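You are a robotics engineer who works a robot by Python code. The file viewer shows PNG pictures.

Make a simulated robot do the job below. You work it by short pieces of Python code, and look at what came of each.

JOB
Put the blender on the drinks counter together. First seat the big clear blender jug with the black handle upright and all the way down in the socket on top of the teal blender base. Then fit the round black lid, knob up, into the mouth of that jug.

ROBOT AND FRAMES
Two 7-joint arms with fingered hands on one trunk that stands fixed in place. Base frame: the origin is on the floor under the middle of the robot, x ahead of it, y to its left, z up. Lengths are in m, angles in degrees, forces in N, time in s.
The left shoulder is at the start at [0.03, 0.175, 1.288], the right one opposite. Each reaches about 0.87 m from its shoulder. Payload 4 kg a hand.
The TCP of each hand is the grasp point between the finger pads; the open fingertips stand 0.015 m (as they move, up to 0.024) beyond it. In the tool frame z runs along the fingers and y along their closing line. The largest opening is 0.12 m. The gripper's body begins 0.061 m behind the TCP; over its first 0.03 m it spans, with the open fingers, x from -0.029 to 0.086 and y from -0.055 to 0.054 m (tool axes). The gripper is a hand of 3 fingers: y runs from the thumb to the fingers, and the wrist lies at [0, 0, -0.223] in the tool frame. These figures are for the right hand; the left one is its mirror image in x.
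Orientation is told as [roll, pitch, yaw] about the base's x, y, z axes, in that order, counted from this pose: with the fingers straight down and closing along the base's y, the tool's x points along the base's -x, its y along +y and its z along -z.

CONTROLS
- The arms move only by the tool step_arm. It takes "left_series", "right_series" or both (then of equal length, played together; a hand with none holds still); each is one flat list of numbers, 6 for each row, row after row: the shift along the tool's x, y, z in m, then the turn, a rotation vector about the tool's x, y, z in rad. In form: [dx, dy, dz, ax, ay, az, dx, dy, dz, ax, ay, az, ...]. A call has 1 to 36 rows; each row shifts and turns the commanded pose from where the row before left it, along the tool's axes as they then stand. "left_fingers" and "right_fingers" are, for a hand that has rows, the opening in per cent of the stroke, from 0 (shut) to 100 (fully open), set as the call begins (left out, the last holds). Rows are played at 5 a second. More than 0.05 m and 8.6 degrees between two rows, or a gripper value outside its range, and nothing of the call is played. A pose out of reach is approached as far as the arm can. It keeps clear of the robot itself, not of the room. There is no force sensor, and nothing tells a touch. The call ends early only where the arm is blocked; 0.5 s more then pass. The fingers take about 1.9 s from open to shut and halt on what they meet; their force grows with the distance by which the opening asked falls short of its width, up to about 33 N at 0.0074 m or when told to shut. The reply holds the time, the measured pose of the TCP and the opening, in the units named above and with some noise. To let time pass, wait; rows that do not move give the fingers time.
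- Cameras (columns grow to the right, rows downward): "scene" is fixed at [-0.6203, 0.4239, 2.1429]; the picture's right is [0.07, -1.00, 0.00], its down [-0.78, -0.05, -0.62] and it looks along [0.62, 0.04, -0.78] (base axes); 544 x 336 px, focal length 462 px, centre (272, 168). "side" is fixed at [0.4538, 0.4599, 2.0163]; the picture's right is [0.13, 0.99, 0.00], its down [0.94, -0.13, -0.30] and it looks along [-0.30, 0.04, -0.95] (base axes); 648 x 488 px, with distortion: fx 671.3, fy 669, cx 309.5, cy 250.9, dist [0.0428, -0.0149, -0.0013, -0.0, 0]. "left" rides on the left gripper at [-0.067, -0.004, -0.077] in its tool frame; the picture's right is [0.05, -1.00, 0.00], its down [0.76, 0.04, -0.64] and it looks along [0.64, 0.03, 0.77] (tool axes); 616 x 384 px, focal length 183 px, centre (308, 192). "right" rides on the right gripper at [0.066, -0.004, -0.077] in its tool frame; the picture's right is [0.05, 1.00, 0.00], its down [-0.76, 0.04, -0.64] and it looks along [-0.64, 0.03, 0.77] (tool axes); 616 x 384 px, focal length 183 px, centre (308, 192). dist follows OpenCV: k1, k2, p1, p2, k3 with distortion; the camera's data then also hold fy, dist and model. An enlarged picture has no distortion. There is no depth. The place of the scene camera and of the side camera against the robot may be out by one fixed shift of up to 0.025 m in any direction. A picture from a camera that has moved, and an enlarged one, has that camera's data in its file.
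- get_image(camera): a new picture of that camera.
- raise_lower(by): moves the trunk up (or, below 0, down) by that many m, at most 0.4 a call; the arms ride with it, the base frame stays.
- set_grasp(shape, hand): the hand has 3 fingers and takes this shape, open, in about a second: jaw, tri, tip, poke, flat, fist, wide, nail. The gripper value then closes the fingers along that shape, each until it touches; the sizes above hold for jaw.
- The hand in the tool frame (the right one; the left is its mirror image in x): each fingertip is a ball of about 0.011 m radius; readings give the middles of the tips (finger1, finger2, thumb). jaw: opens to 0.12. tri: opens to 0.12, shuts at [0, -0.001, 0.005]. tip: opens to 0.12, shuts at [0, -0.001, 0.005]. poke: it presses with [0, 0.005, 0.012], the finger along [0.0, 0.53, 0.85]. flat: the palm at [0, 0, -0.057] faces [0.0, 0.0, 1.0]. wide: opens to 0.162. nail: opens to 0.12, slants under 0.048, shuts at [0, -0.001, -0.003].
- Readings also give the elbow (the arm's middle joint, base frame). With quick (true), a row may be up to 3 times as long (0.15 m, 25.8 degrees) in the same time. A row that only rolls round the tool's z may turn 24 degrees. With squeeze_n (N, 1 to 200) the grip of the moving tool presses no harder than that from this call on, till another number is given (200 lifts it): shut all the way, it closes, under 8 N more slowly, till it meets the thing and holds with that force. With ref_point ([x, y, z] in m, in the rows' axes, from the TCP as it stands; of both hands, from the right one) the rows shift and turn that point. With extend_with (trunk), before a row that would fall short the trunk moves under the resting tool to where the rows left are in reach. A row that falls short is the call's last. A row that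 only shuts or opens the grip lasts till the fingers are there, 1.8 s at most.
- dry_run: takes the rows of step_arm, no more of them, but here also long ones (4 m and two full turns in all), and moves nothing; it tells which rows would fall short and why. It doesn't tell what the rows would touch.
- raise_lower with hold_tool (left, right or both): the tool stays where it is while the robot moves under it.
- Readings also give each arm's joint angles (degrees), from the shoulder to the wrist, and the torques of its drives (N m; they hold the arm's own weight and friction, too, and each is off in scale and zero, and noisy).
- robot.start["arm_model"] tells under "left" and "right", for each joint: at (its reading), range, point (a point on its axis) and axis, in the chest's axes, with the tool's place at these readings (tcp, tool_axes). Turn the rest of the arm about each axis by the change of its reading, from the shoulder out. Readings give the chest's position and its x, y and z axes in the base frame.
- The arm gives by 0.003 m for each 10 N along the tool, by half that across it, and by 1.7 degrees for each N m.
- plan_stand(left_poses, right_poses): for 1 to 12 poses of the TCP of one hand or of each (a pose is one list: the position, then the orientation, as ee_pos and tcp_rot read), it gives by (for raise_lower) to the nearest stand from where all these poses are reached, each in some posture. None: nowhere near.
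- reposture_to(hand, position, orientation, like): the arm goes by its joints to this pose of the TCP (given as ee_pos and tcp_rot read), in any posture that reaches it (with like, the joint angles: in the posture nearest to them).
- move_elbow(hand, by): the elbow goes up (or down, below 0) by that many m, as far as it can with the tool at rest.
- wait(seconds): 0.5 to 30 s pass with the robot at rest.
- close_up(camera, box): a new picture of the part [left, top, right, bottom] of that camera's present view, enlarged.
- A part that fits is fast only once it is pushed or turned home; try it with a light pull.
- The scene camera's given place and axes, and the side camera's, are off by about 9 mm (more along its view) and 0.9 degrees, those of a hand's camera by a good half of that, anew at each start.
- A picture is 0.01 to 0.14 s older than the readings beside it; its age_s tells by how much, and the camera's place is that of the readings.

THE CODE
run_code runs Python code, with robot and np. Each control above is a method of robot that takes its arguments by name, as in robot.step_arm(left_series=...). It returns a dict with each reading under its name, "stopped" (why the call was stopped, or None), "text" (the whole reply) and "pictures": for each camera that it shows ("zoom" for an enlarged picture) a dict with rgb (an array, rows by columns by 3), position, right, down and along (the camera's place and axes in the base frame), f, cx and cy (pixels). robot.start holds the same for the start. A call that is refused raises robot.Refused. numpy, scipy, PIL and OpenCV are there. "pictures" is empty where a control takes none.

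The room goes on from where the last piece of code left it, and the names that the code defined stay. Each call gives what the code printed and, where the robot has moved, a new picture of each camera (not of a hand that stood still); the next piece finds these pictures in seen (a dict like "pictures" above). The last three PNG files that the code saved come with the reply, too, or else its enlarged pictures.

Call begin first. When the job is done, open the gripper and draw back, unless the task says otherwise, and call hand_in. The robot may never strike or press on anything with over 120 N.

Request:
begin()

```text
The code runs in /workdir/runs/start0.
t: 0.0
left_ee_pos: [0.038, 0.5628, 1.2854]
left_tcp_rot: [0.1, 0.0, -0.1]
left_opening: 0.1198
left_shape: jaw
left_fingertips: [[-0.0147, 0.0703, 0.0044], [0.0158, 0.0709, 0.0051], [0.0002, -0.0716, 0.0028]]
left_joint angles: [79.0, -9.9, -7.9, 105.5, -2.6, 64.2, 3.7]
left_joint torques: [0.36, -9.27, -0.22, -5.66, 0.05, -0.19, 0.01]
left_elbow: [0.021, 0.2715, 1.6087]
right_ee_pos: [0.4394, 0.0807, 1.284]
right_tcp_rot: [0.0, -0.1, 0.0]
right_opening: 0.1199
right_shape: jaw
right_fingertips: [[0.0148, 0.0702, 0.005], [-0.0147, 0.0705, 0.0055], [0.0001, -0.072, 0.0031]]
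right_joint angles: [-34.0, 38.0, 5.4, 82.1, -19.6, 73.9, -43.5]
right_joint torques: [-3.65, -11.21, 2.7, -8.89, 0.27, 0.03, -0.07]
right_elbow: [0.2211, -0.1336, 1.5603]
trunk travel left (down, up): [-0.35, 0.19]
chest position: [-0.0001, 0.0008, 1.2887]
chest axes: [[1.0, -0.0002, -0.0002], [0.0002, 1.0, -0.0001], [0.0002, 0.0001, 1.0]]
at 0 s; pictures: scene, right, left, side
```

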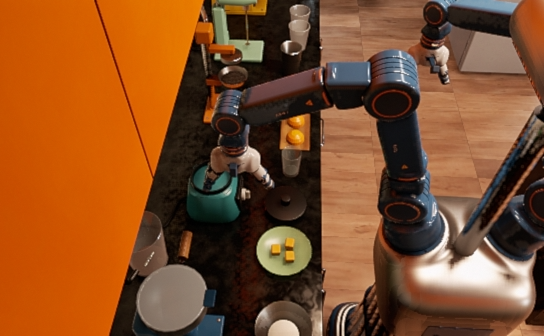

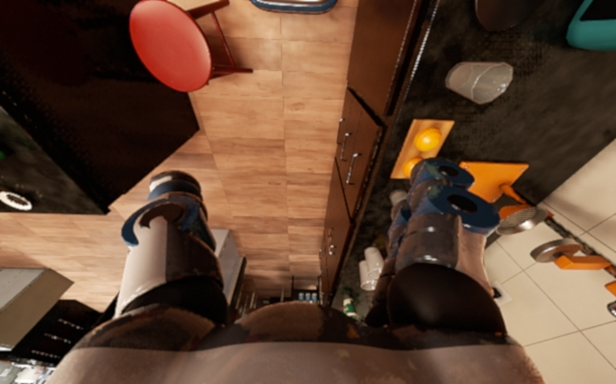

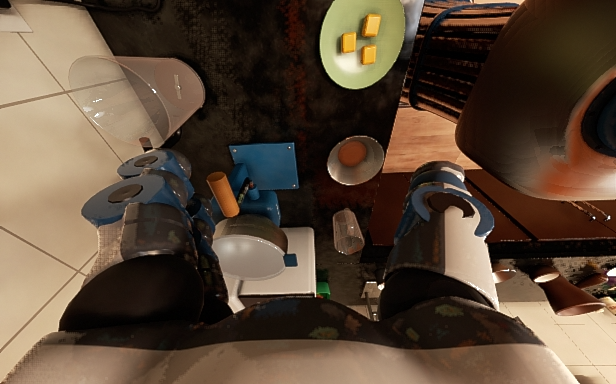

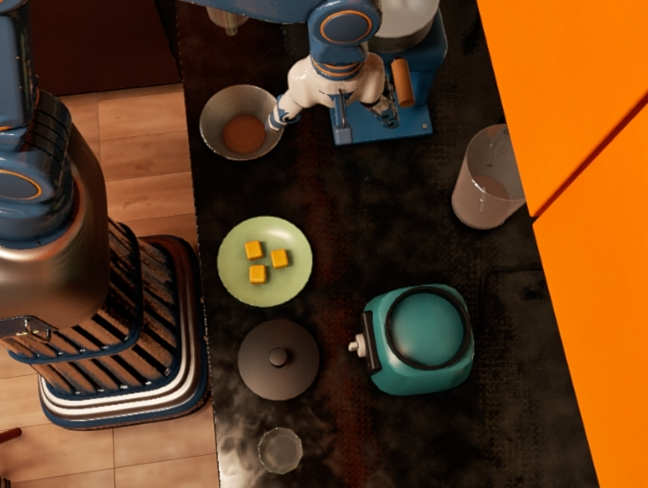

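```python
import numpy as np, cv2, json
from PIL import Image
print(robot.start.keys())
print(robot.start['arm_model'])
for k,v in robot.start['pictures'].items():
    print(k,{a:b for a,b in v.items() if a!='rgb'})
r=robot.close_up(camera='side',box=[400,90,580,270])
Image.fromarray(r['pictures']['zoom']['rgb']).save('a.png')
r=robot.close_up(camera='scene',box=[100,160,320,336])
Image.fromarray(r['pictures']['zoom']['rgb']).save('b.png')
r=robot.close_up(camera='left',box=[40,20,260,190])
Image.fromarray(r['pictures']['zoom']['rgb']).save('c.png')
print({a:b for a,b in r['pictures']['zoom'].items() if a!='rgb'}, r['pictures']['zoom']['rgb'].shape)
```

```text
dict_keys(['stopped', 'text', 't', 'left_ee_pos', 'left_tcp_rot', 'left_opening', 'left_shape', 'left_fingertips', 'left_joint angles', 'left_joint torques', 'left_elbow', 'right_ee_pos', 'right_tcp_rot', 'right_opening', 'right_shape', 'right_fingertips', 'right_joint angles', 'right_joint torques', 'right_elbow', 'trunk travel left (down, up)', 'chest position', 'chest axes', 'pictures', 'arm_model'])
{'left': {'at': [79.03, -9.89, -7.89, 105.53, -2.62, 64.25, 3.67], 'range': [[-129.0, 129.0], [-84.0, 118.0], [-147.0, 147.0], [2.0, 147.0], [-164.0, 164.0], [-115.0, 115.0], [-172.0, 172.0]], 'point': [[0.0298, 0.1201, -0.1501], [0.0297, 0.1749, 0.0002], [0.0264, 0.1928, 0.0984], [0.0206, 0.27, 0.321], [0.0256, 0.374, 0.3107], [0.0377, 0.5618, 0.22], [0.0377, 0.5618, 0.15]], 'axis': [[-0.0002, 0.3428, 0.9394], [-0.9817, 0.1787, -0.0654], [0.0329, -0.1794, -0.9833], [-0.9982, 0.0442, -0.0414], [-0.0578, -0.8989, 0.4344], [-0.998, 0.0641, -0.0003], [-0.0003, -0.0001, 1.0]], 'slides': [False, False, False, False, False, False, False], 'tcp': [0.0378, 0.5618, -0.0026], 'tool_axes': [[-1.0, 0.0001, -0.0003], [0.0001,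 1.0, 0.0001], [0.0003, 0.0001, -1.0]]}, 'right': {'at': [-34.04, 37.96, 5.37, 82.13, -19.63, 73.94, -43.54], 'range': [[-129.0, 129.0], [-84.0, 118.0], [-147.0, 147.0], [2.0, 147.0], [-164.0, 164.0], [-115.0, 115.0], [-172.0, 172.0]], 'point': [[0.0298, -0.1202, -0.1501], [0.0297, -0.1751, 0.0002], [0.0806, -0.1698, 0.0859], [0.2208, -0.1324, 0.2717], [0.3011, -0.0655, 0.2771], [0.4395, 0.08, 0.2194], [0.4395, 0.08, 0.1494]], 'axis': [[0.0002, 0.343, -0.9394], [-0.5599, 0.7784, 0.2841], [0.5095, 0.053, 0.8589], [-0.6186, 0.7164, 0.3227], [0.6624, 0.6963, -0.2764], [-0.7246, 0.6891, -0.0003], [0.0003, 0.0, -1.0]], 'slides': [False, False, False, False, False, False, False], 'tcp': [0.4396, 0.08, -0.0032], 'tool_axes': [[-1.0, 0.0004, -0.0003], [0.0004, 1.0, 0.0], [0.0003, 0.0, -1.0]]}}
scene {'position': array([-0.6203,  0.4239,  2.1429]), 'right': array([ 0.0684, -0.9977,  0.    ]), 'down': array([-0.78  , -0.0535, -0.6235]), 'along': array([ 0.6221,  0.0426, -0.7818]), 'f': 461.6, 'cx': 272.0, 'cy': 168.0, 'age_s': 0.088}
right {'position': array([0.3724, 0.077 , 1.3617]), 'right': array([-5.280e-02,  9.986e-01,  2.000e-04]), 'down': array([0.7638, 0.0402, 0.6443]), 'along': array([ 0.6434,  0.0342, -0.7648]), 'f': 182.9, 'cx': 308.0, 'cy': 192.0, 'age_s': 0.104}
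left {'position': array([0.1046, 0.5577, 1.3624]), 'right': array([-5.420e-02, -9.985e-01, -5.000e-04]), 'down': array([-0.7646,  0.0412,  0.6433]), 'along': array([-0.6422,  0.0352, -0.7657]), 'f': 182.9, 'cx': 308.0, 'cy': 192.0, 'age_s': 0.106}
side {'position': array([0.4538, 0.4599, 2.0163]), 'right': array([0.1313, 0.9913, 0.    ]), 'down': array([ 0.9445, -0.1251, -0.3039]), 'along': array([-0.3012,  0.0399, -0.9527]), 'f': 671.3, 'cx': 309.5, 'cy': 250.9, 'fy': 669.0, 'dist': array([ 0.0428, -0.0149, -0.0013, -0.    ,  0.    ]), 'model': 'radial', 'age_s': 0.1}
{'position': array([0.1046, 0.5577, 1.3624]), 'right': array([-5.420e-02, -9.985e-01, -5.000e-04]), 'down': array([-0.7646,  0.0412,  0.6433]), 'along': array([-0.6422,  0.0352, -0.7657]), 'f': 413.2, 'cx': 664.9, 'cy': 388.5, 'age_s': 0.106} (384, 616, 3)
at 0 s; pictures: a.png, b.png, c.png
```

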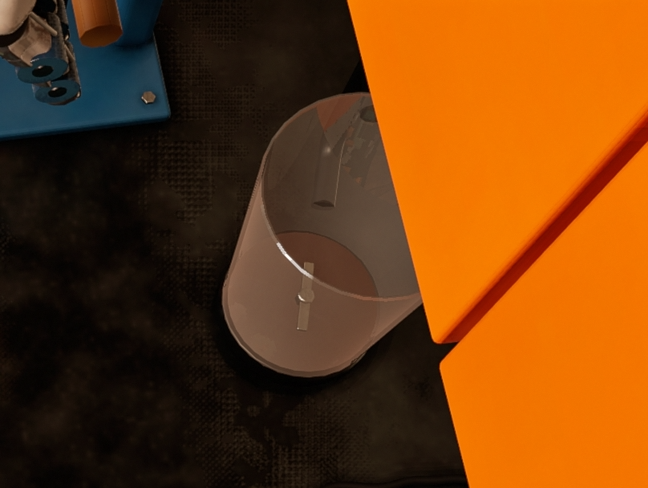

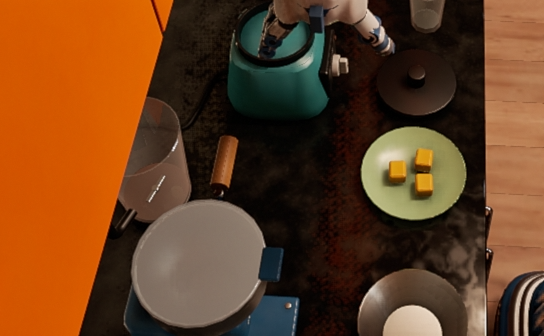

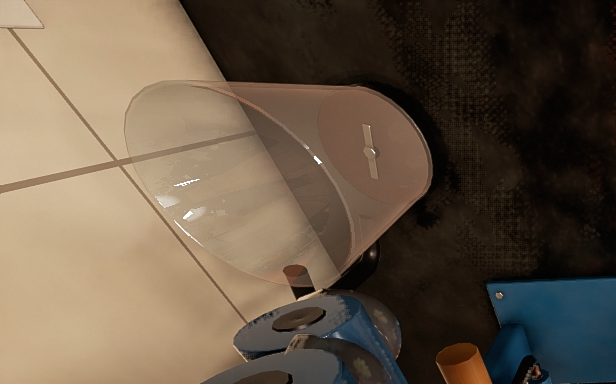

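```python
from scipy.spatial.transform import Rotation as Rot
def ray(c,u,v):
    if 'dist' in c and c.get('dist') is not None:
        K=np.array([[c['f'],0,c['cx']],[0,c.get('fy',c['f']),c['cy']],[0,0,1.]])
        p=cv2.undistortPoints(np.array([[[u,v]]],float),K,np.array(c['dist'],float))[0,0]
        x,y=p
    else:
        x=(u-c['cx'])/c['f']; y=(v-c['cy'])/c['f']
    d=np.array(c['right'])*x+np.array(c['down'])*y+np.array(c['along'])
    return np.array(c['position'],float), d/np.linalg.norm(d)
def tri(*obs):
    A=np.zeros((3,3));b=np.zeros(3);rs=[]
    for c,u,v in obs:
        o,d=ray(c,u,v);M=np.eye(3)-np.outer(d,d);A+=M;b+=M@o;rs.append((o,M))
    p=np.linalg.solve(A,b)
    return p,[round(float(np.linalg.norm(M@(p-o))),4) for o,M in rs]
def onz(c,u,v,z):
    o,d=ray(c,u,v);return o+d*(z-o[2])/d[2]
def proj(c,P):
    P=np.atleast_2d(np.array(P,float))-np.array(c['position'])
    x=P@np.array(c['right']);y=P@np.array(c['down']);z=P@np.array(c['along'])
    x=x/z;y=y/z
    if 'dist' in c and c.get('dist') is not None:
        k1,k2,p1,p2,k3=c['dist'];r2=x*x+y*y;s=1+k1*r2+k2*r2*r2+k3*r2**3
        x,y=x*s+2*p1*x*y+p2*(r2+2*x*x), y*s+p1*(r2+2*y*y)+2*p2*x*y
    return np.c_[c['cx']+c['f']*x,c['cy']+c.get('fy',c['f'])*y]
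S0=robot.start['pictures']
sc,sd,L0=S0['scene'],S0['side'],S0['left']
np.set_printoptions(precision=4,suppress=True)
# cubes
print('cubeA',tri((sd,253,248),(L0,372,22)),tri((sd,253,248),(sc,290,243)))
print('cubeB',tri((sd,280,257),(L0,348,41)),tri((sd,280,257),(sc,275.5,248)))
print('cubeC',tri((sd,258,272),(L0,368,53)),tri((sd,258,272),(sc,290,255.5)))
print('lid knob',tri((sd,278,356),(sc,286,198)))
print('bolt',tri((sd,426,125.5),(L0,293.5,185)),tri((sd,426,125.5),(L0,235,151)))
for k in ['scene','side','left','right']:
    im=S0[k]['rgb']; Image.fromarray(im).resize((im.shape[1]*2,im.shape[0]*2),Image.LANCZOS).save(k+'2.png') if k!='right' else None
```

```text
cubeA (array([0.1093, 0.43  , 0.9439]), [0.0217, 0.0217]) (array([0.0819, 0.4131, 0.8982]), [0.0037, 0.0037])
cubeB (array([0.091 , 0.4619, 0.8391]), [0.0092, 0.0092]) (array([0.0889, 0.4577, 0.8484]), [0.0037, 0.0037])
cubeC (array([0.0704, 0.4001, 0.7265]), [0.0084, 0.0084]) (array([0.0956, 0.4116, 0.7921]), [0.0027, 0.0027])
lid knob (array([0.2707, 0.4337, 0.8656]), [0.004, 0.004])
bolt (array([0.2385, 0.5536, 1.5609]), [0.0273, 0.0273]) (array([-0.0728,  0.7295,  0.9909]), [0.0054, 0.0054])
at 0 s; pictures: scene2.png, side2.png, left2.png
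```

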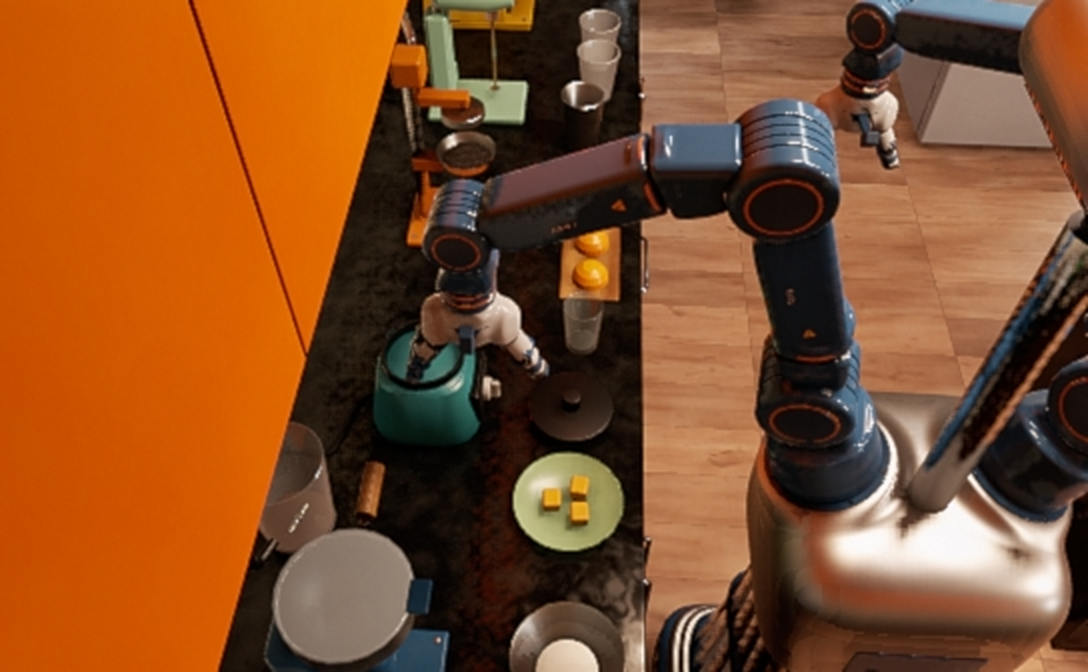

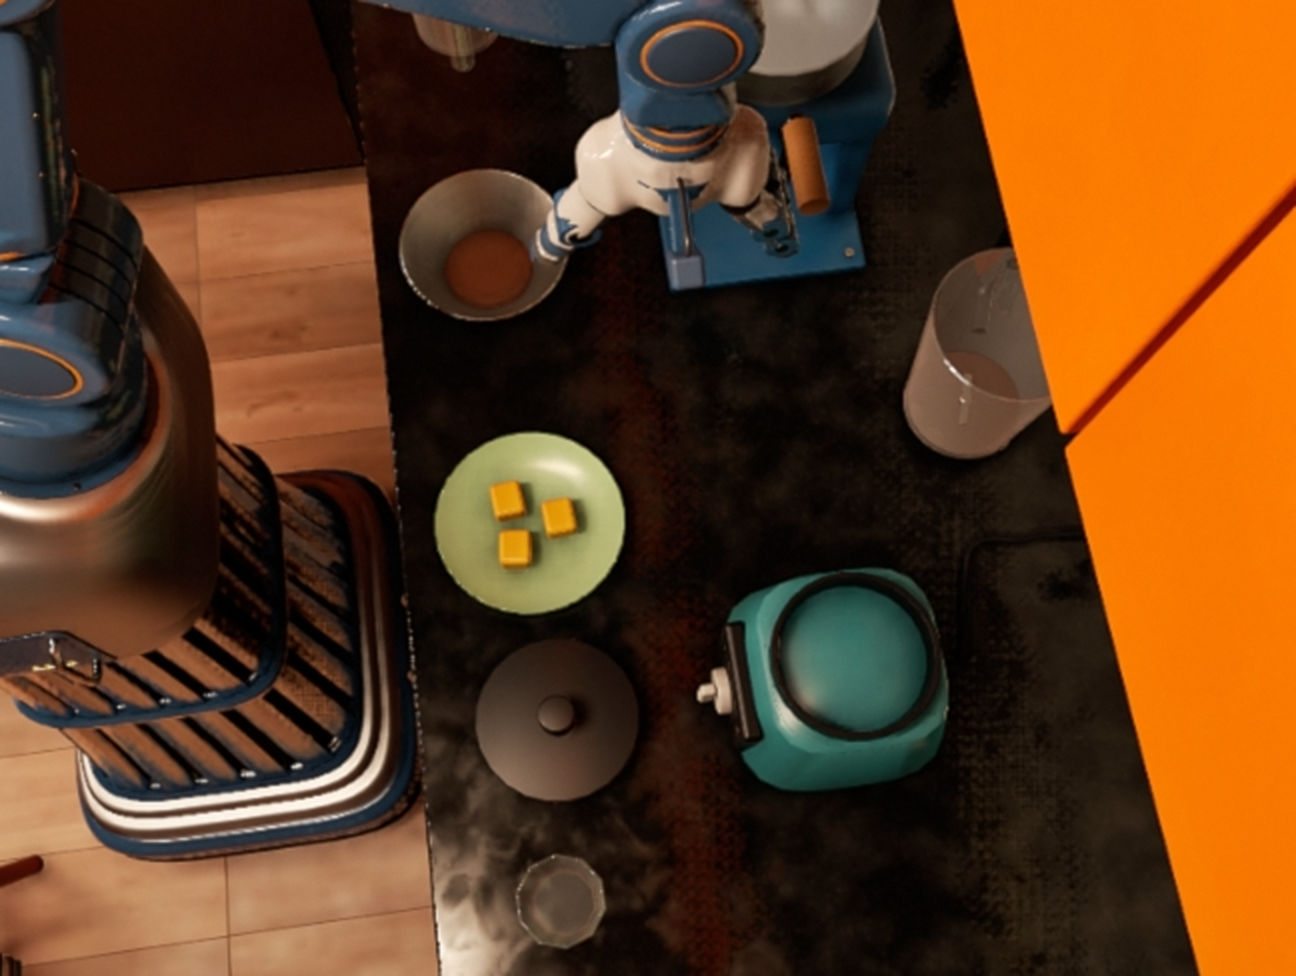

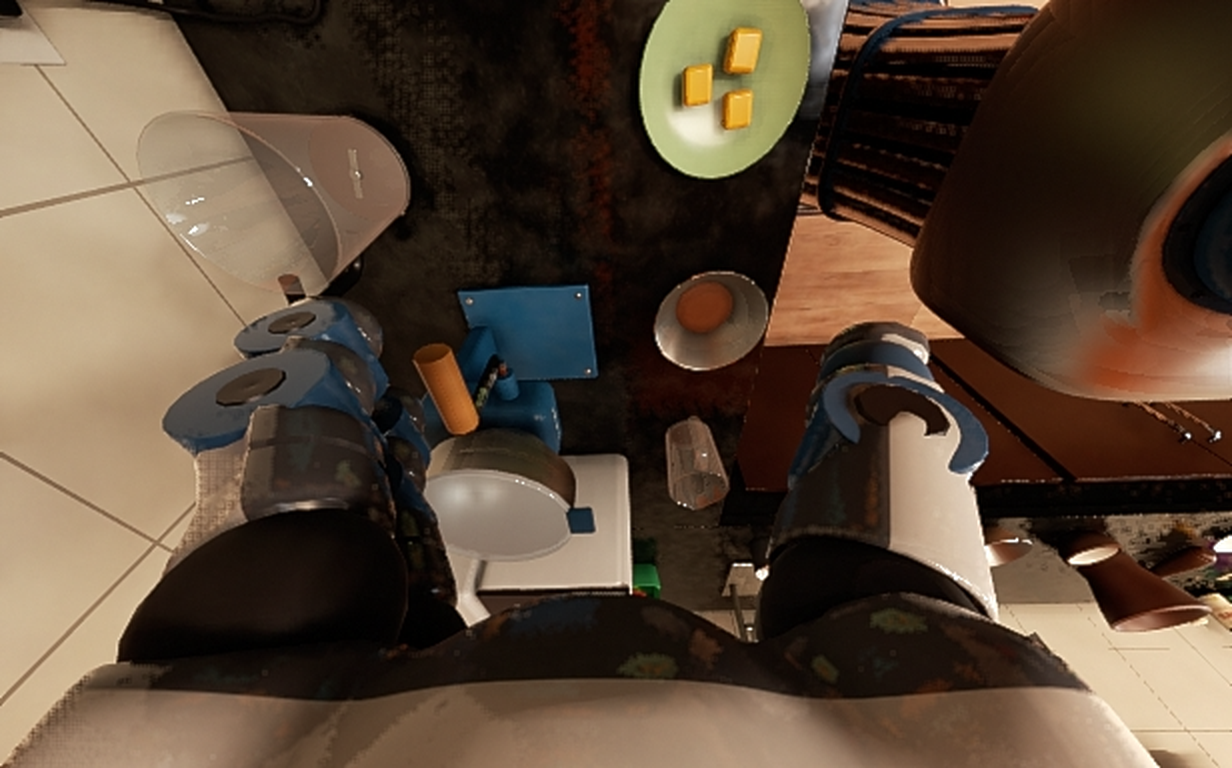

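```python
print('cubeA',tri((sd,253,248),(L0,368.5,53),(sc,290,255.5)))
print('cubeB',tri((sd,280,257),(L0,348,41),(sc,275.5,248)))
print('cubeC',tri((sd,258,272),(L0,372,22),(sc,290,243)))
print('bolt',tri((sd,424.5,125.5),(L0,234.5,151)))
print('blade',tri((sd,482.5,200),(L0,178,87.5)))
for z in (0.82,0.84,0.86):
    print(z,'jug bottom',onz(sd,482.5,200,z),onz(L0,178,87.5,z))
    print('  lid',onz(sd,278.5,359,z),onz(sc,286,204,z), 'lid dia', np.linalg.norm(onz(sd,238,359,z)-onz(sd,319,359,z)))
    print('  counter edge',onz(sd,183,80,z),onz(sd,220,480,z),onz(sc,320,10,z),onz(sc,322,300,z))
    print('  wall',onz(L0,115,55,z),onz(L0,150,110,z),onz(L0,88,15,z))
print('socket',tri((sd,428.5,327),(sc,211,178)))
print('cab seam corner',tri((sd,533,219),(sc,152.5,177.5)))
print('crank', tri((sd,407,103),(L0,217,176),(sc,187,232)))
```

```text
cubeA (array([0.0682, 0.4144, 0.842 ]), [0.0088, 0.0084, 0.0008])
cubeB (array([0.0917, 0.462 , 0.8424]), [0.009, 0.0093, 0.0006])
cubeC (array([0.1163, 0.4166, 0.84  ]), [0.0085, 0.0094, 0.0016])
bolt (array([-0.0642,  0.7225,  1.0084]), [0.0053, 0.0053])
blade (array([0.0506, 0.8199, 0.9371]), [0.0108, 0.0108])
0.82 jug bottom [0.0176 0.8511 0.82  ] [0.0247 0.9031 0.82  ]
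  lid [0.269  0.4288 0.82  ] [0.2771 0.4369 0.82  ] lid dia 0.14392772995468026
  counter edge [-0.3194  0.3038  0.82  ] [0.4578 0.3078 0.82  ] [1.4656 0.3242 0.82  ] [-0.0602  0.3126  0.82  ]
  wall [0.0993 1.0179 0.82  ] [-0.0254  1.0103  0.82  ] [0.1683 1.0253 0.82  ]
0.84 jug bottom [0.0249 0.8446 0.84  ] [0.0277 0.8903 0.84  ]
  lid [0.2721 0.4293 0.84  ] [0.2636 0.4367 0.84  ] lid dia 0.14152151529356374
  counter edge [-0.3065  0.3064  0.84  ] [0.4577 0.3103 0.84  ] [1.434  0.3257 0.84  ] [-0.0687  0.3143  0.84  ]
  wall [0.0995 1.0009 0.84  ] [-0.0206  0.9936  0.84  ] [0.1659 1.0081 0.84  ]
0.86 jug bottom [0.0321 0.838  0.86  ] [0.0306 0.8776 0.86  ]
  lid [0.2752 0.4298 0.86  ] [0.25   0.4365 0.86  ] lid dia 0.13911530063244734
  counter edge [-0.2935  0.309   0.86  ] [0.4576 0.3129 0.86  ] [1.4025 0.3272 0.86  ] [-0.0772  0.316   0.86  ]
  wall [0.0996 0.9839 0.86  ] [-0.0158  0.977   0.86  ] [0.1636 0.9908 0.86  ]
socket (array([0.2701, 0.6795, 0.9545]), [0.0032, 0.0032])
cab seam corner (array([0.1571, 0.8235, 1.0944]), [0.0038, 0.0038])
crank (array([-0.0364,  0.6796,  1.1434]), [0.0125, 0.0159, 0.0065])
at 0 s; pictures: none, as the robot has not moved
```

```python
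R0=np.diag([-1.,1,-1])
def rpy2R(a): return Rot.from_euler('xyz',a,degrees=True).as_matrix()@R0
def R2rpy(R): return Rot.from_matrix(R@R0.T).as_euler('xyz',degrees=True)
state={'r':robot.start}
def upd(r):
    if 'left_ee_pos' in r: state['r']=r
    return r
def pose(h):
    r=state['r'];return np.array(r[h+'_ee_pos'],float),rpy2R(r[h+'_tcp_rot'])
def mkrows(p0,Ra,p1,Rb,step=0.03,astep=6.,n=None):
    rv=Rot.from_matrix(Ra.T@Rb).as_rotvec()
    if n is None: n=int(max(1,np.ceil(np.linalg.norm(p1-p0)/step),np.ceil(np.degrees(np.linalg.norm(rv))/astep)))
    rows=[];R=Ra.copy();dR=Rot.from_rotvec(rv/n).as_matrix()
    for i in range(n):
        rows.append(list(R.T@(p1-p0)/n)+list(rv/n));R=R@dR
    return rows
def path(h,wps,step=0.03,astep=6.):
    p,R=pose(h);rows=[]
    for p1,R1 in wps:
        p1=p if p1 is None else np.array(p1,float);R1=R if R1 is None else R1
        rows+=mkrows(p,R,p1,R1,step,astep);p,R=p1,R1
    return rows
def flat(rows): return [float(x) for r in rows for x in r]
def show(h):
    r=state['r'];print(h,'pos',r[h+'_ee_pos'],'rpy',r[h+'_tcp_rot'],'open',r[h+'_opening'],'q',r[h+'_joint angles'],'elbow',r[h+'_elbow'],'chest z',r['chest position'][2],'stopped',r.get('stopped'))
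def dry(h,wps,step=0.045,astep=8.):
    rows=path(h,wps,step,astep)
    r=robot.dry_run(**{h+'_series':flat(rows)});print(r['text']);return r
def go(h,wps,step=0.03,astep=6.,fingers=None,**kw):
    rows=path(h,wps,step,astep)
    for i in range(0,len(rows),36):
        a={h+'_series':flat(rows[i:i+36])};a.update(kw)
        if fingers is not None:a[h+'_fingers']=fingers
        r=upd(robot.step_arm(**a))
        if r['stopped']:
            print('STOPPED',r['text']);break
    show(h);return r
def axesR(z,xhint):
    z=np.array(z,float);z/=np.linalg.norm(z);x=np.array(xhint,float);x-=z*(x@z);x/=np.linalg.norm(x)
    return np.c_[x,np.cross(z,x),z]
Robs=rpy2R([0,-40,105])
print(Robs)
dry('right',[([0.45,0.12,1.25],Robs)])
Robs2=axesR([-0.3,0.9,0.2],[0,0,1])
dry('right',[([0.45,0.2,1.25],Robs2)])
```

```text
[[ 0.1983 -0.9659 -0.1664]
 [-0.7399 -0.2588  0.6209]
 [-0.6428  0.     -0.766 ]]
every row is in reach
right fingertips at the last pose, as now bent (base frame): [[0.385, 0.093, 1.238], [0.379, 0.115, 1.257], [0.519, 0.14, 1.248]]
every row is in reach
right fingertips at the last pose, as now bent (base frame): [[0.516, 0.223, 1.266], [0.514, 0.229, 1.237], [0.381, 0.179, 1.252]]
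at 0 s; pictures: scene, side
```

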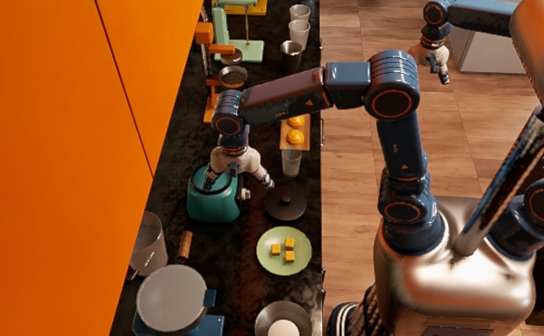

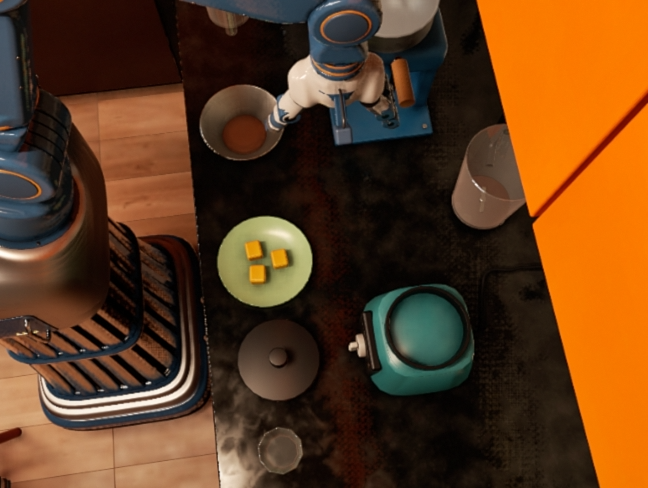

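```python
r=go('right',[([0.45,0.2,1.25],Robs2)])
R1=r['pictures']['right']
print(r['pictures'].keys())
z=robot.close_up(camera='right',box=[150,0,470,200]);Image.fromarray(z['pictures']['zoom']['rgb']).save('a.png');Z1=z['pictures']['zoom']
```

```text
right pos [0.4495, 0.1989, 1.2507] rpy [-179.1, 78.2, 109.4] open 0.1199 q [6.0, 70.3, 32.0, 84.2, 58.8, 65.3, -45.3] elbow [0.3523, -0.2217, 1.365] chest z 1.2887 stopped None
Traceback (most recent call last):
  File "code5", line 3, in <module>
    R1=r['pictures']['right']
       ~~~~~~~~~~~~~^^^^^^^^^
KeyError: 'right'
at 4 s; pictures: scene, right, side
```

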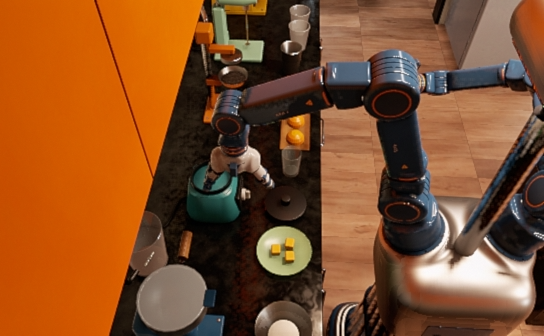

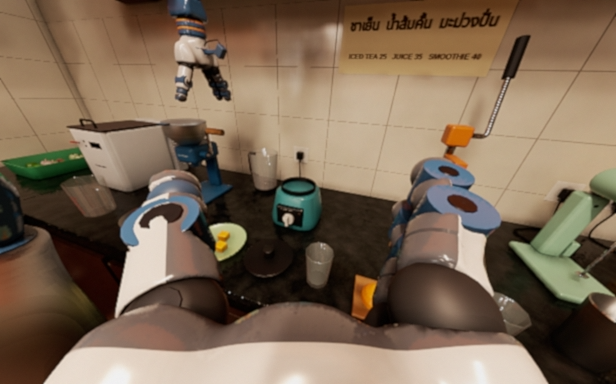

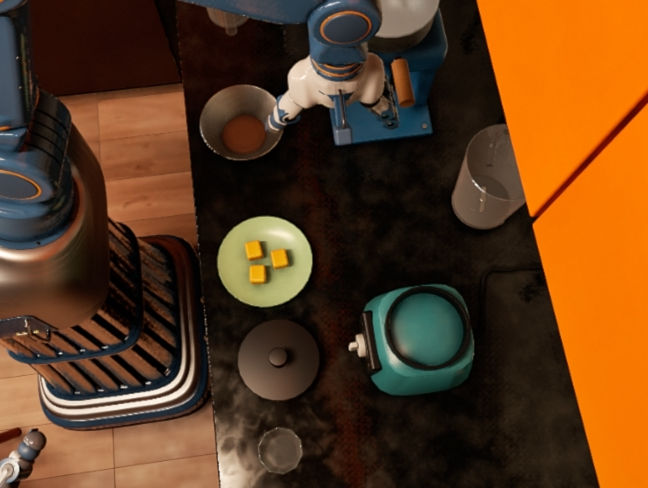

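```python
def img(cam):
    r=robot.get_image(camera=cam);return r['pictures'][cam]
def zoom(cam,box,name=None):
    z=robot.close_up(camera=cam,box=[int(b) for b in box])['pictures']['zoom']
    if name: Image.fromarray(z['rgb']).save(name)
    return z
R1=img('right')
Z1=zoom('right',[215,135,355,245],'a.png')
Z1b=zoom('right',[60,0,380,200],'b.png')
Z1c=zoom('right',[200,210,350,305],'c.png')
```

```text
at 4 s; pictures: a.png, b.png, c.png
```

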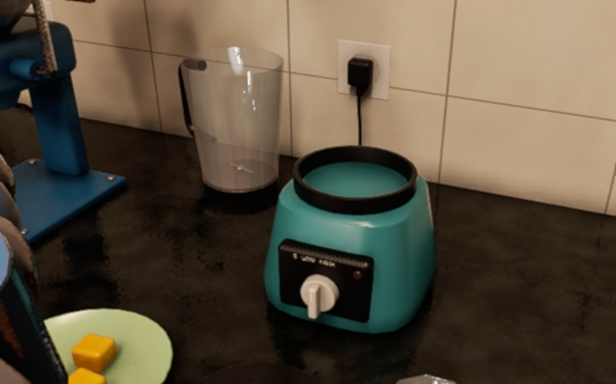

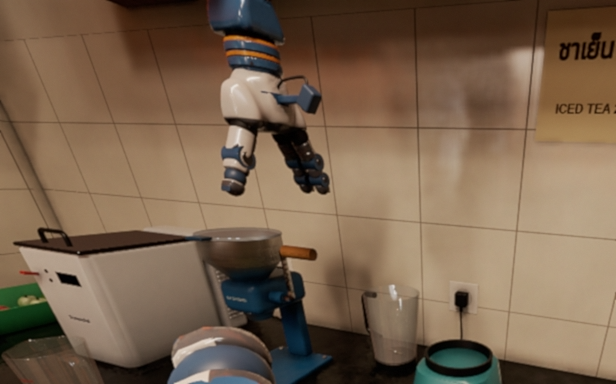

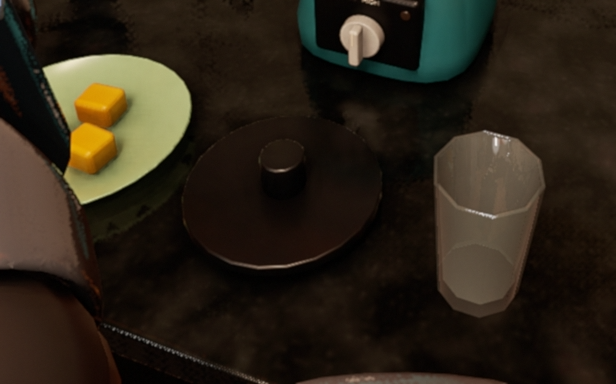

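```python
ZL=dict(position=L0['position'],right=L0['right'],down=L0['down'],along=L0['along'],f=413.2,cx=664.9,cy=388.5)
print('blade',tri((Z1,240,169),(ZL,371,153)), tri((Z1,240,169),(sd,484.5,200)))
print('bolt',tri((Z1,110,178),(ZL,499.5,295)),tri((Z1,110,178),(sd,424.5,125.5)))
print('cubeB',tri((Z1c,100,95),(L0,348,41)),tri((Z1c,100,95),(sd,280,257)),tri((Z1c,100,95),(sc,275.5,247)))
print('knob',tri((Z1c,282,154),(sd,278,356)),tri((Z1c,282,154),(sc,286,198)))
print('socket',tri((Z1,355,172),(sd,428.5,327)),tri((Z1,355,172),(sc,211,178)))
print('crank',tri((Z1b,315,254),(L0,217,176)))
def ony(c,u,v,y):
    o,d=ray(c,u,v);return o+d*(y-o[1])/d[1]
for y in (0.95,1.0):
    print('cab',ony(Z1b,130,9,y),'wallfoot',ony(Z1,450,187,y),ony(Z1,100,122,y))
Z2=zoom('right',[100,0,260,60],'a.png')
Z3=zoom('right',[235,140,295,200],'b.png')
Z4=zoom('right',[262,170,332,235],'c.png')
```

```text
blade (array([0.0316, 0.8576, 0.8877]), [0.0037, 0.0037]) (array([0.047 , 0.8273, 0.9024]), [0.0011, 0.0011])
bolt (array([-0.1397,  0.7855,  0.8703]), [0.0033, 0.0033]) (array([-0.1169,  0.7532,  0.8896]), [0.0018, 0.0018])
cubeB (array([0.0937, 0.4756, 0.8856]), [0.0034, 0.0034]) (array([0.1085, 0.4551, 0.9064]), [0.0015, 0.0015]) (array([0.082 , 0.4691, 0.8785]), [0.01, 0.01])
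knob (array([0.2806, 0.4313, 0.9293]), [0.0004, 0.0004]) (array([0.2588, 0.4466, 0.896 ]), [0.0121, 0.0121])
socket (array([0.279 , 0.663 , 1.0165]), [0.002, 0.002]) (array([0.2573, 0.6841, 0.993 ]), [0.0148, 0.0148])
crank (array([-0.032 ,  0.6882,  1.1587]), [0.0009, 0.0009])
cab [-0.6926  0.95    1.6207] wallfoot [0.3235 0.95   0.873 ] [-0.2965  0.95    0.8713]
cab [-0.7624  1.      1.6399] wallfoot [0.3145 1.     0.8474] [-0.3426  1.      0.8457]
at 4 s; pictures: a.png, b.png, c.png
```

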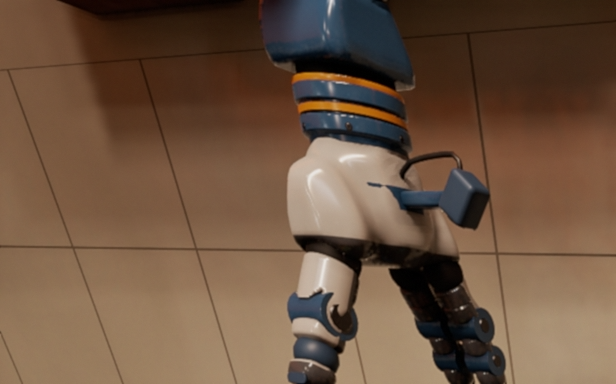

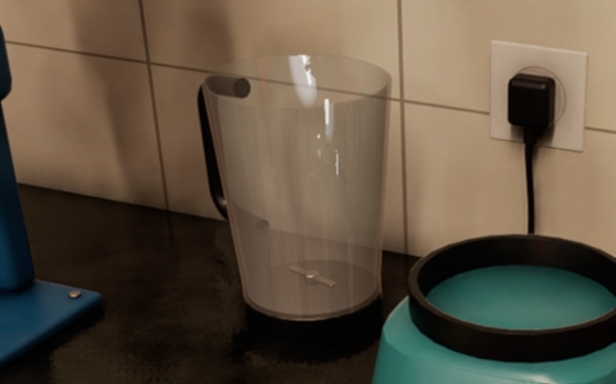

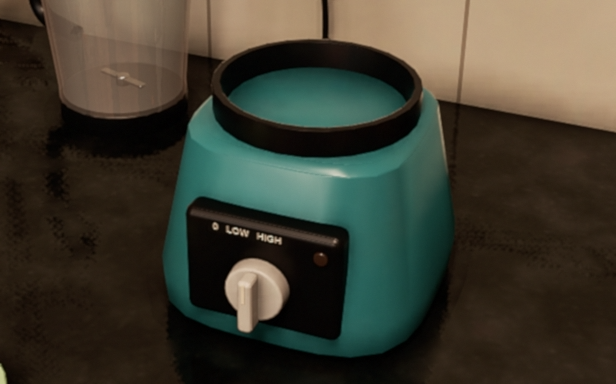

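```python
views={}
def snap(h,key,boxes=()):
    c=img(h);p,R=pose(h);c['tp']=p;c['tR']=R;views[key]=c
    return c
print('handle',tri((Z3,243,87),(ZL,295,272)))
r=go('left',[([0.27,0.55,1.24],R0)])
c=snap('left','A')
print(proj(c,[[0.27,0.675,1.01],[0.27,0.44,0.88],[0.03,0.858,0.97]]))
```

```text
handle (array([-0.0305,  0.8784,  1.0288]), [0.003, 0.003])
left pos [0.2688, 0.5484, 1.239] rpy [0.1, 0.0, -0.1] open 0.1198 q [61.3, 6.0, 11.7, 97.6, -15.9, 61.9, 45.9] elbow [0.0681, 0.3425, 1.577] chest z 1.2887 stopped None
[[225.7042  99.2316]
 [361.6478  76.0533]
 [193.2228 200.9737]]
at 7 s; pictures: scene, left, side
```

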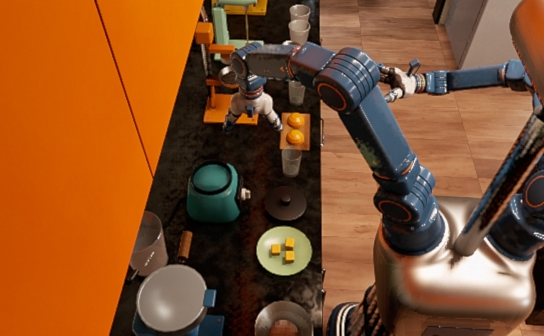

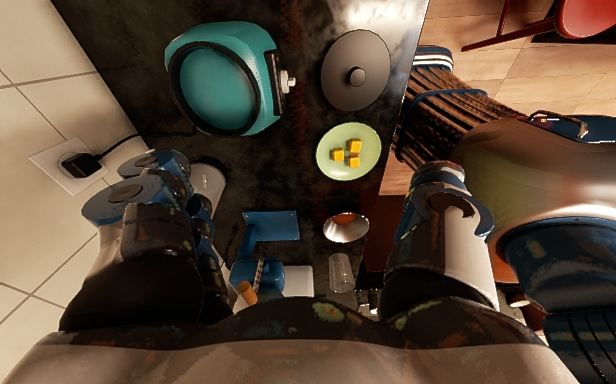

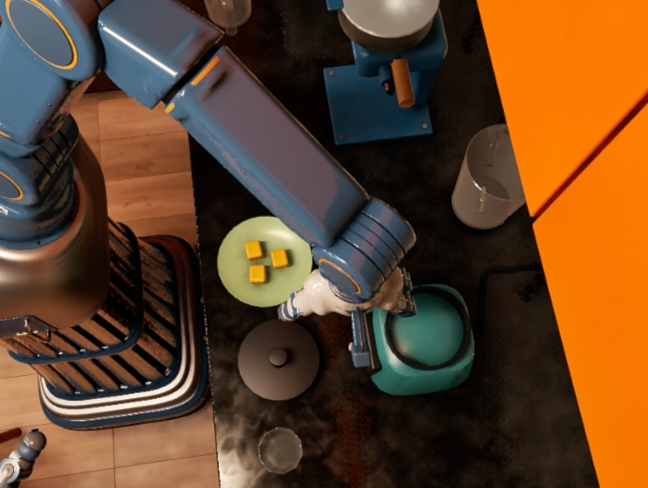

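```python
def zsnap(h,key,box,name=None):
    c=zoom(h,box,name)
    if h in('left','right'):
        p,R=pose(h);c['tp']=p;c['tR']=R
    views[key]=c;return c
zsnap('left','A_sock',[150,25,310,145],'a.png')
zsnap('left','A_lid',[290,20,420,120],'b.png')
zsnap('left','A_misc',[230,130,390,250],'c.png')
def Rh(az,tilt=0,camtop=True):
    a=np.radians(az);t=np.radians(tilt)
    z=np.array([np.cos(a)*np.cos(t),np.sin(a)*np.cos(t),-np.sin(t)])
    return axesR(z,[0,0,-1] if camtop else [0,0,1])
for az in (90,100,115):
    print(az,R2rpy(Rh(az)))
    print(robot.plan_stand(left_poses=[[0.03,0.858,0.95]+list(R2rpy(Rh(az))),[0.03,0.858,1.15]+list(R2rpy(Rh(az))),[0.27,0.67,1.10]+list(R2rpy(Rh(az)))])['text'])
dry('left',[([0.25,0.55,1.24],rpy2R([0,0,90]))])
dry('left',[([0.25,0.58,1.24],Rh(90,30))])
dry('left',[([0.2,0.62,1.24],Rh(90,0))])
```

```text
solution.py:74: UserWarning: Gimbal lock detected. Setting third angle to zero since it is not possible to uniquely determine all angles.
90 [ 90. -90.   0.]
by: -0.1
100 [100. -90.   0.]
by: -0.1
115 [115. -90.   0.]
by: -0.2
every row is in reach
left fingertips at the last pose, as now bent (base frame): [[0.179, 0.565, 1.236], [0.18, 0.535, 1.236], [0.322, 0.551, 1.238]]
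every row is in reach
left fingertips at the last pose, as now bent (base frame): [[0.179, 0.592, 1.251], [0.179, 0.577, 1.225], [0.322, 0.584, 1.239]]
every row is in reach
left fingertips at the last pose, as now bent (base frame): [[0.129, 0.625, 1.256], [0.129, 0.625, 1.226], [0.272, 0.624, 1.241]]
at 7 s; pictures: scene, side, a.png, b.png, c.png
```

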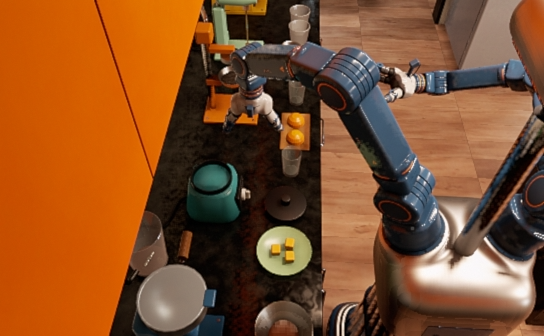

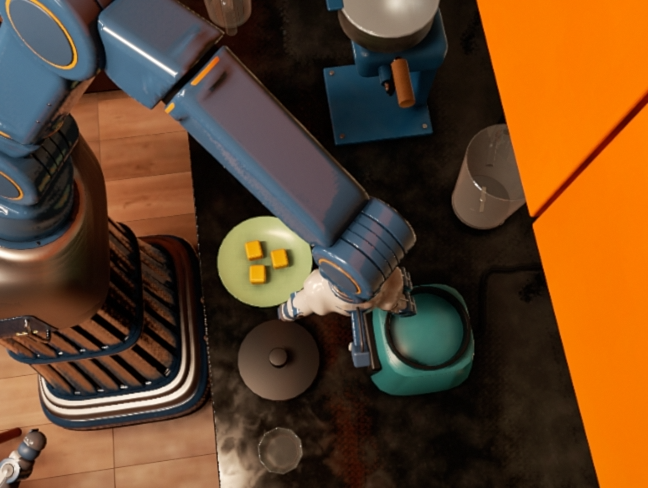

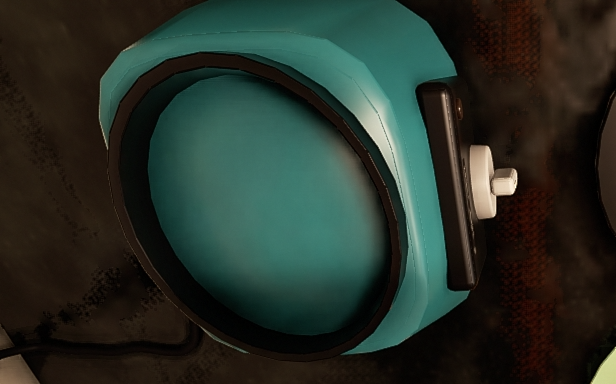

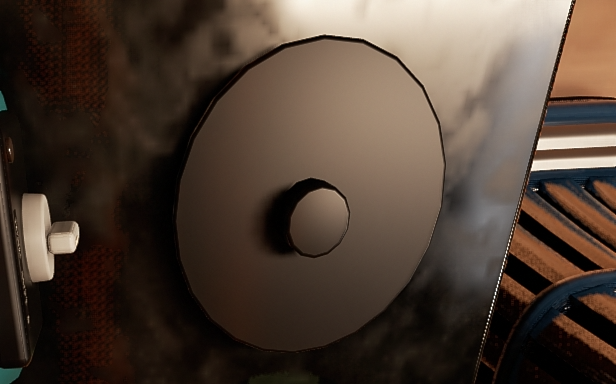

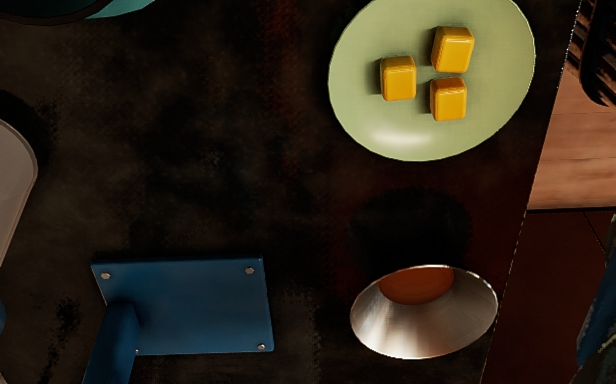

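```python
import warnings;warnings.filterwarnings('ignore')
def box_at(c,P,w,h=None):
    u,v=proj(c,P)[0];h=h or w*384/616
    H,W=c['rgb'].shape[:2]
    l=min(max(0,u-w/2),W-w);t=min(max(0,v-h/2),H-h)
    return [l,t,l+w,t+h]
r=go('left',[([0.27,0.58,1.22],Rh(90,40))])
c=snap('left','B')
zsnap('left','B_sock',box_at(c,[0.27,0.68,1.0],190),'a.png')
zsnap('left','B_lid',box_at(c,[0.27,0.44,0.88],130),'b.png')
zsnap('left','B_jug',box_at(c,[0.03,0.858,0.97],240),'c.png')
```

```text
left pos [0.27, 0.5803, 1.2212] rpy [0.1, -50.0, 89.9] open 0.1198 q [-34.2, 45.6, -98.9, 128.3, 43.6, -0.2, 95.2] elbow [0.243, 0.1638, 1.5442] chest z 1.2882 stopped None
at 13 s; pictures: scene, left, side, a.png, b.png, c.png
```

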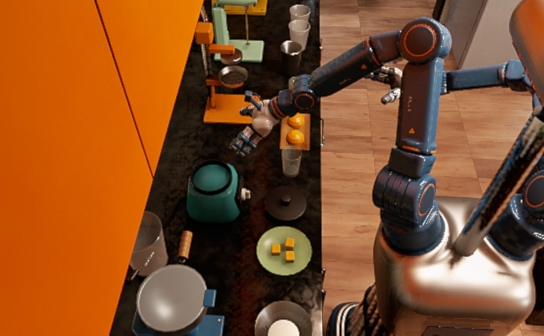

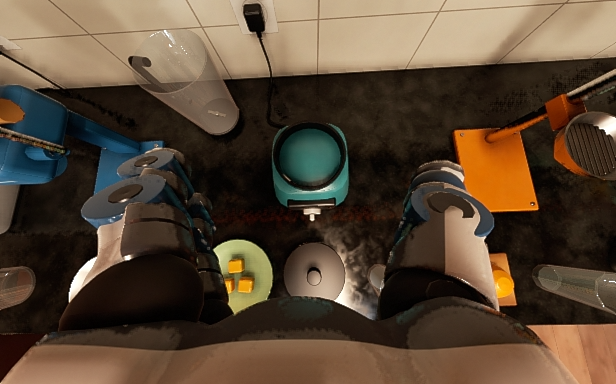

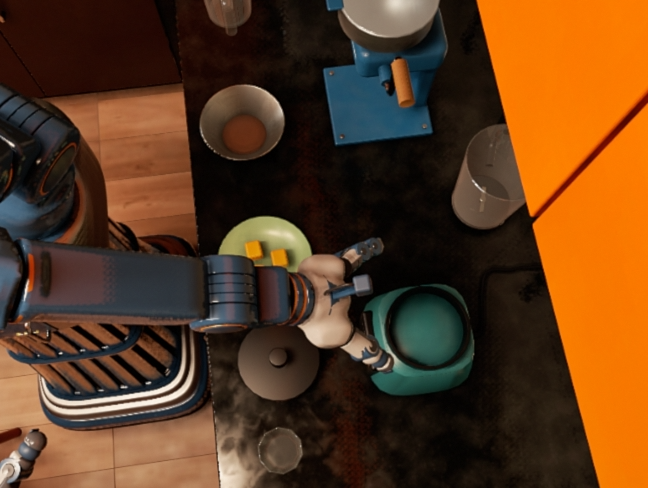

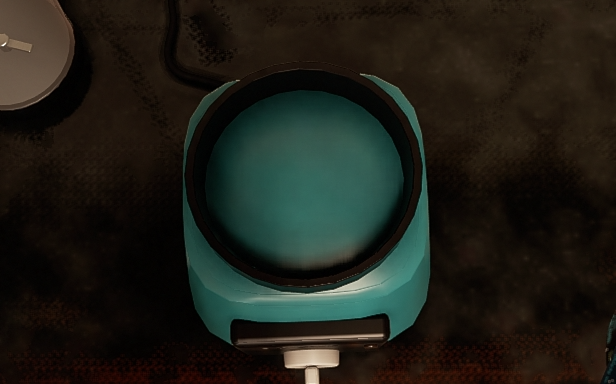

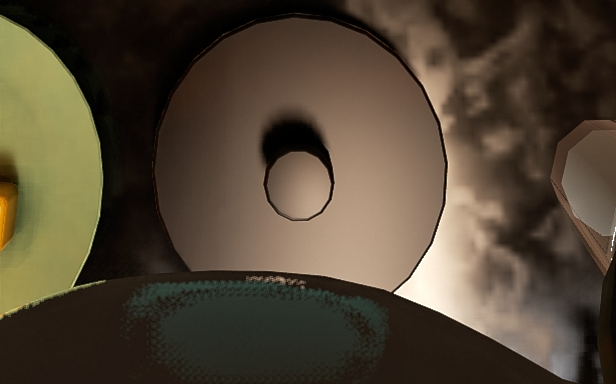

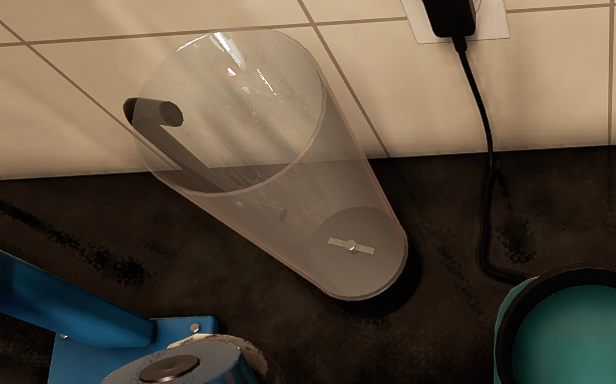

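```python
r=go('right',[([0.56,0.2,1.22],axesR([-0.5,0.85,0.15],[0,0,1]))])
r=go('left',[([0.17,0.68,1.18],Rh(105,8))])
c=snap('left','C')
zsnap('left','C_sock',box_at(c,[0.27,0.68,1.0],220),'a.png')
zsnap('left','C_jug',box_at(c,[0.03,0.858,0.97],260),'c.png')
```

```text
right pos [0.5376, 0.1989, 1.2261] rpy [179.9, 80.3, 117.6] open 0.1199 q [-8.8, 98.0, 30.5, 14.7, 46.0, 97.3, -12.8] elbow [0.349, -0.085, 1.2405] chest z 1.2908 stopped None
left pos [0.1686, 0.6794, 1.1814] rpy [-2.3, -82.0, 107.3] open 0.1198 q [0.2, 61.9, -77.2, 125.3, 52.0, -39.1, 114.4] elbow [0.3266, 0.2616, 1.4197] chest z 1.2908 stopped None
at 16 s; pictures: scene, right, left, side, a.png, c.png
```

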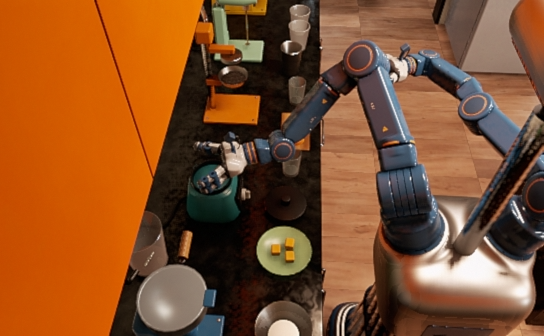

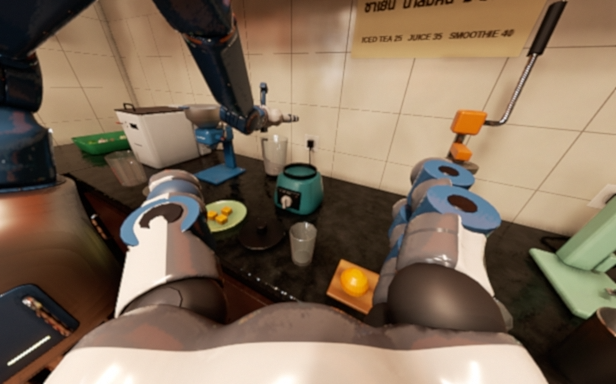

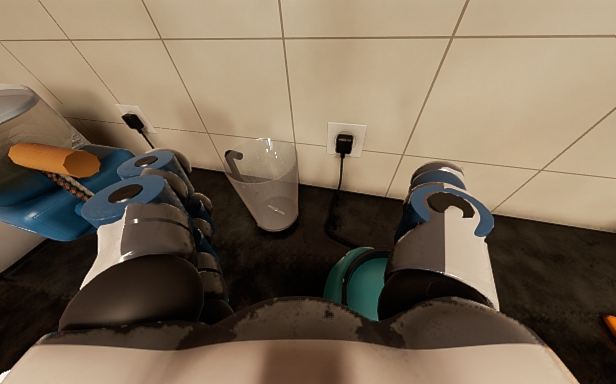

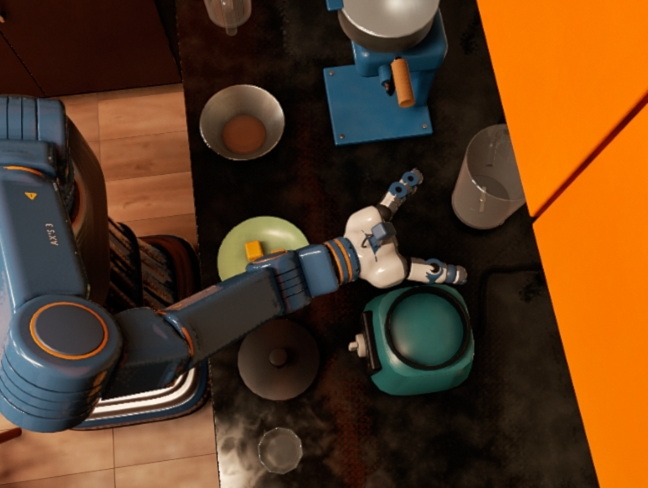

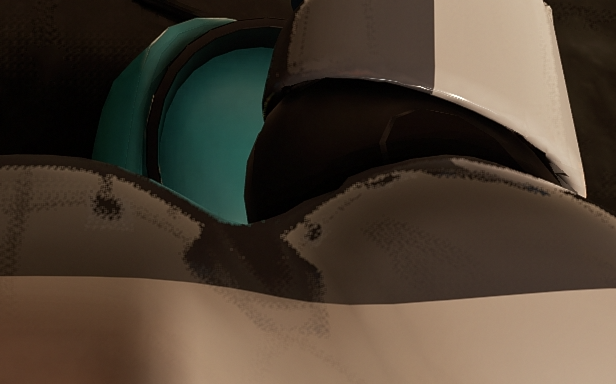

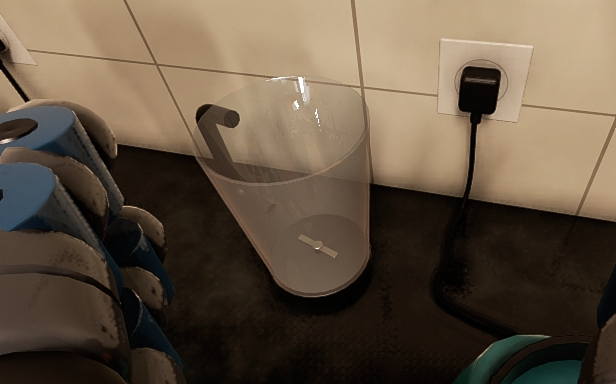

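```python
def big(c,name,s=2,box=None,gamma=0.6):
    im=(255*(c['rgb']/255.)**gamma).astype(np.uint8)
    I=Image.fromarray(im)
    if box: I=I.crop(box)
    I.resize((I.width*s,I.height*s),Image.BICUBIC).save(name)
big(views['A_sock'],'a.png');big(views['B_sock'],'b.png');big(views['C_jug'],'c.png',3,(170,50,420,340))
```

```text
at 16 s; pictures: a.png, b.png, c.png
```

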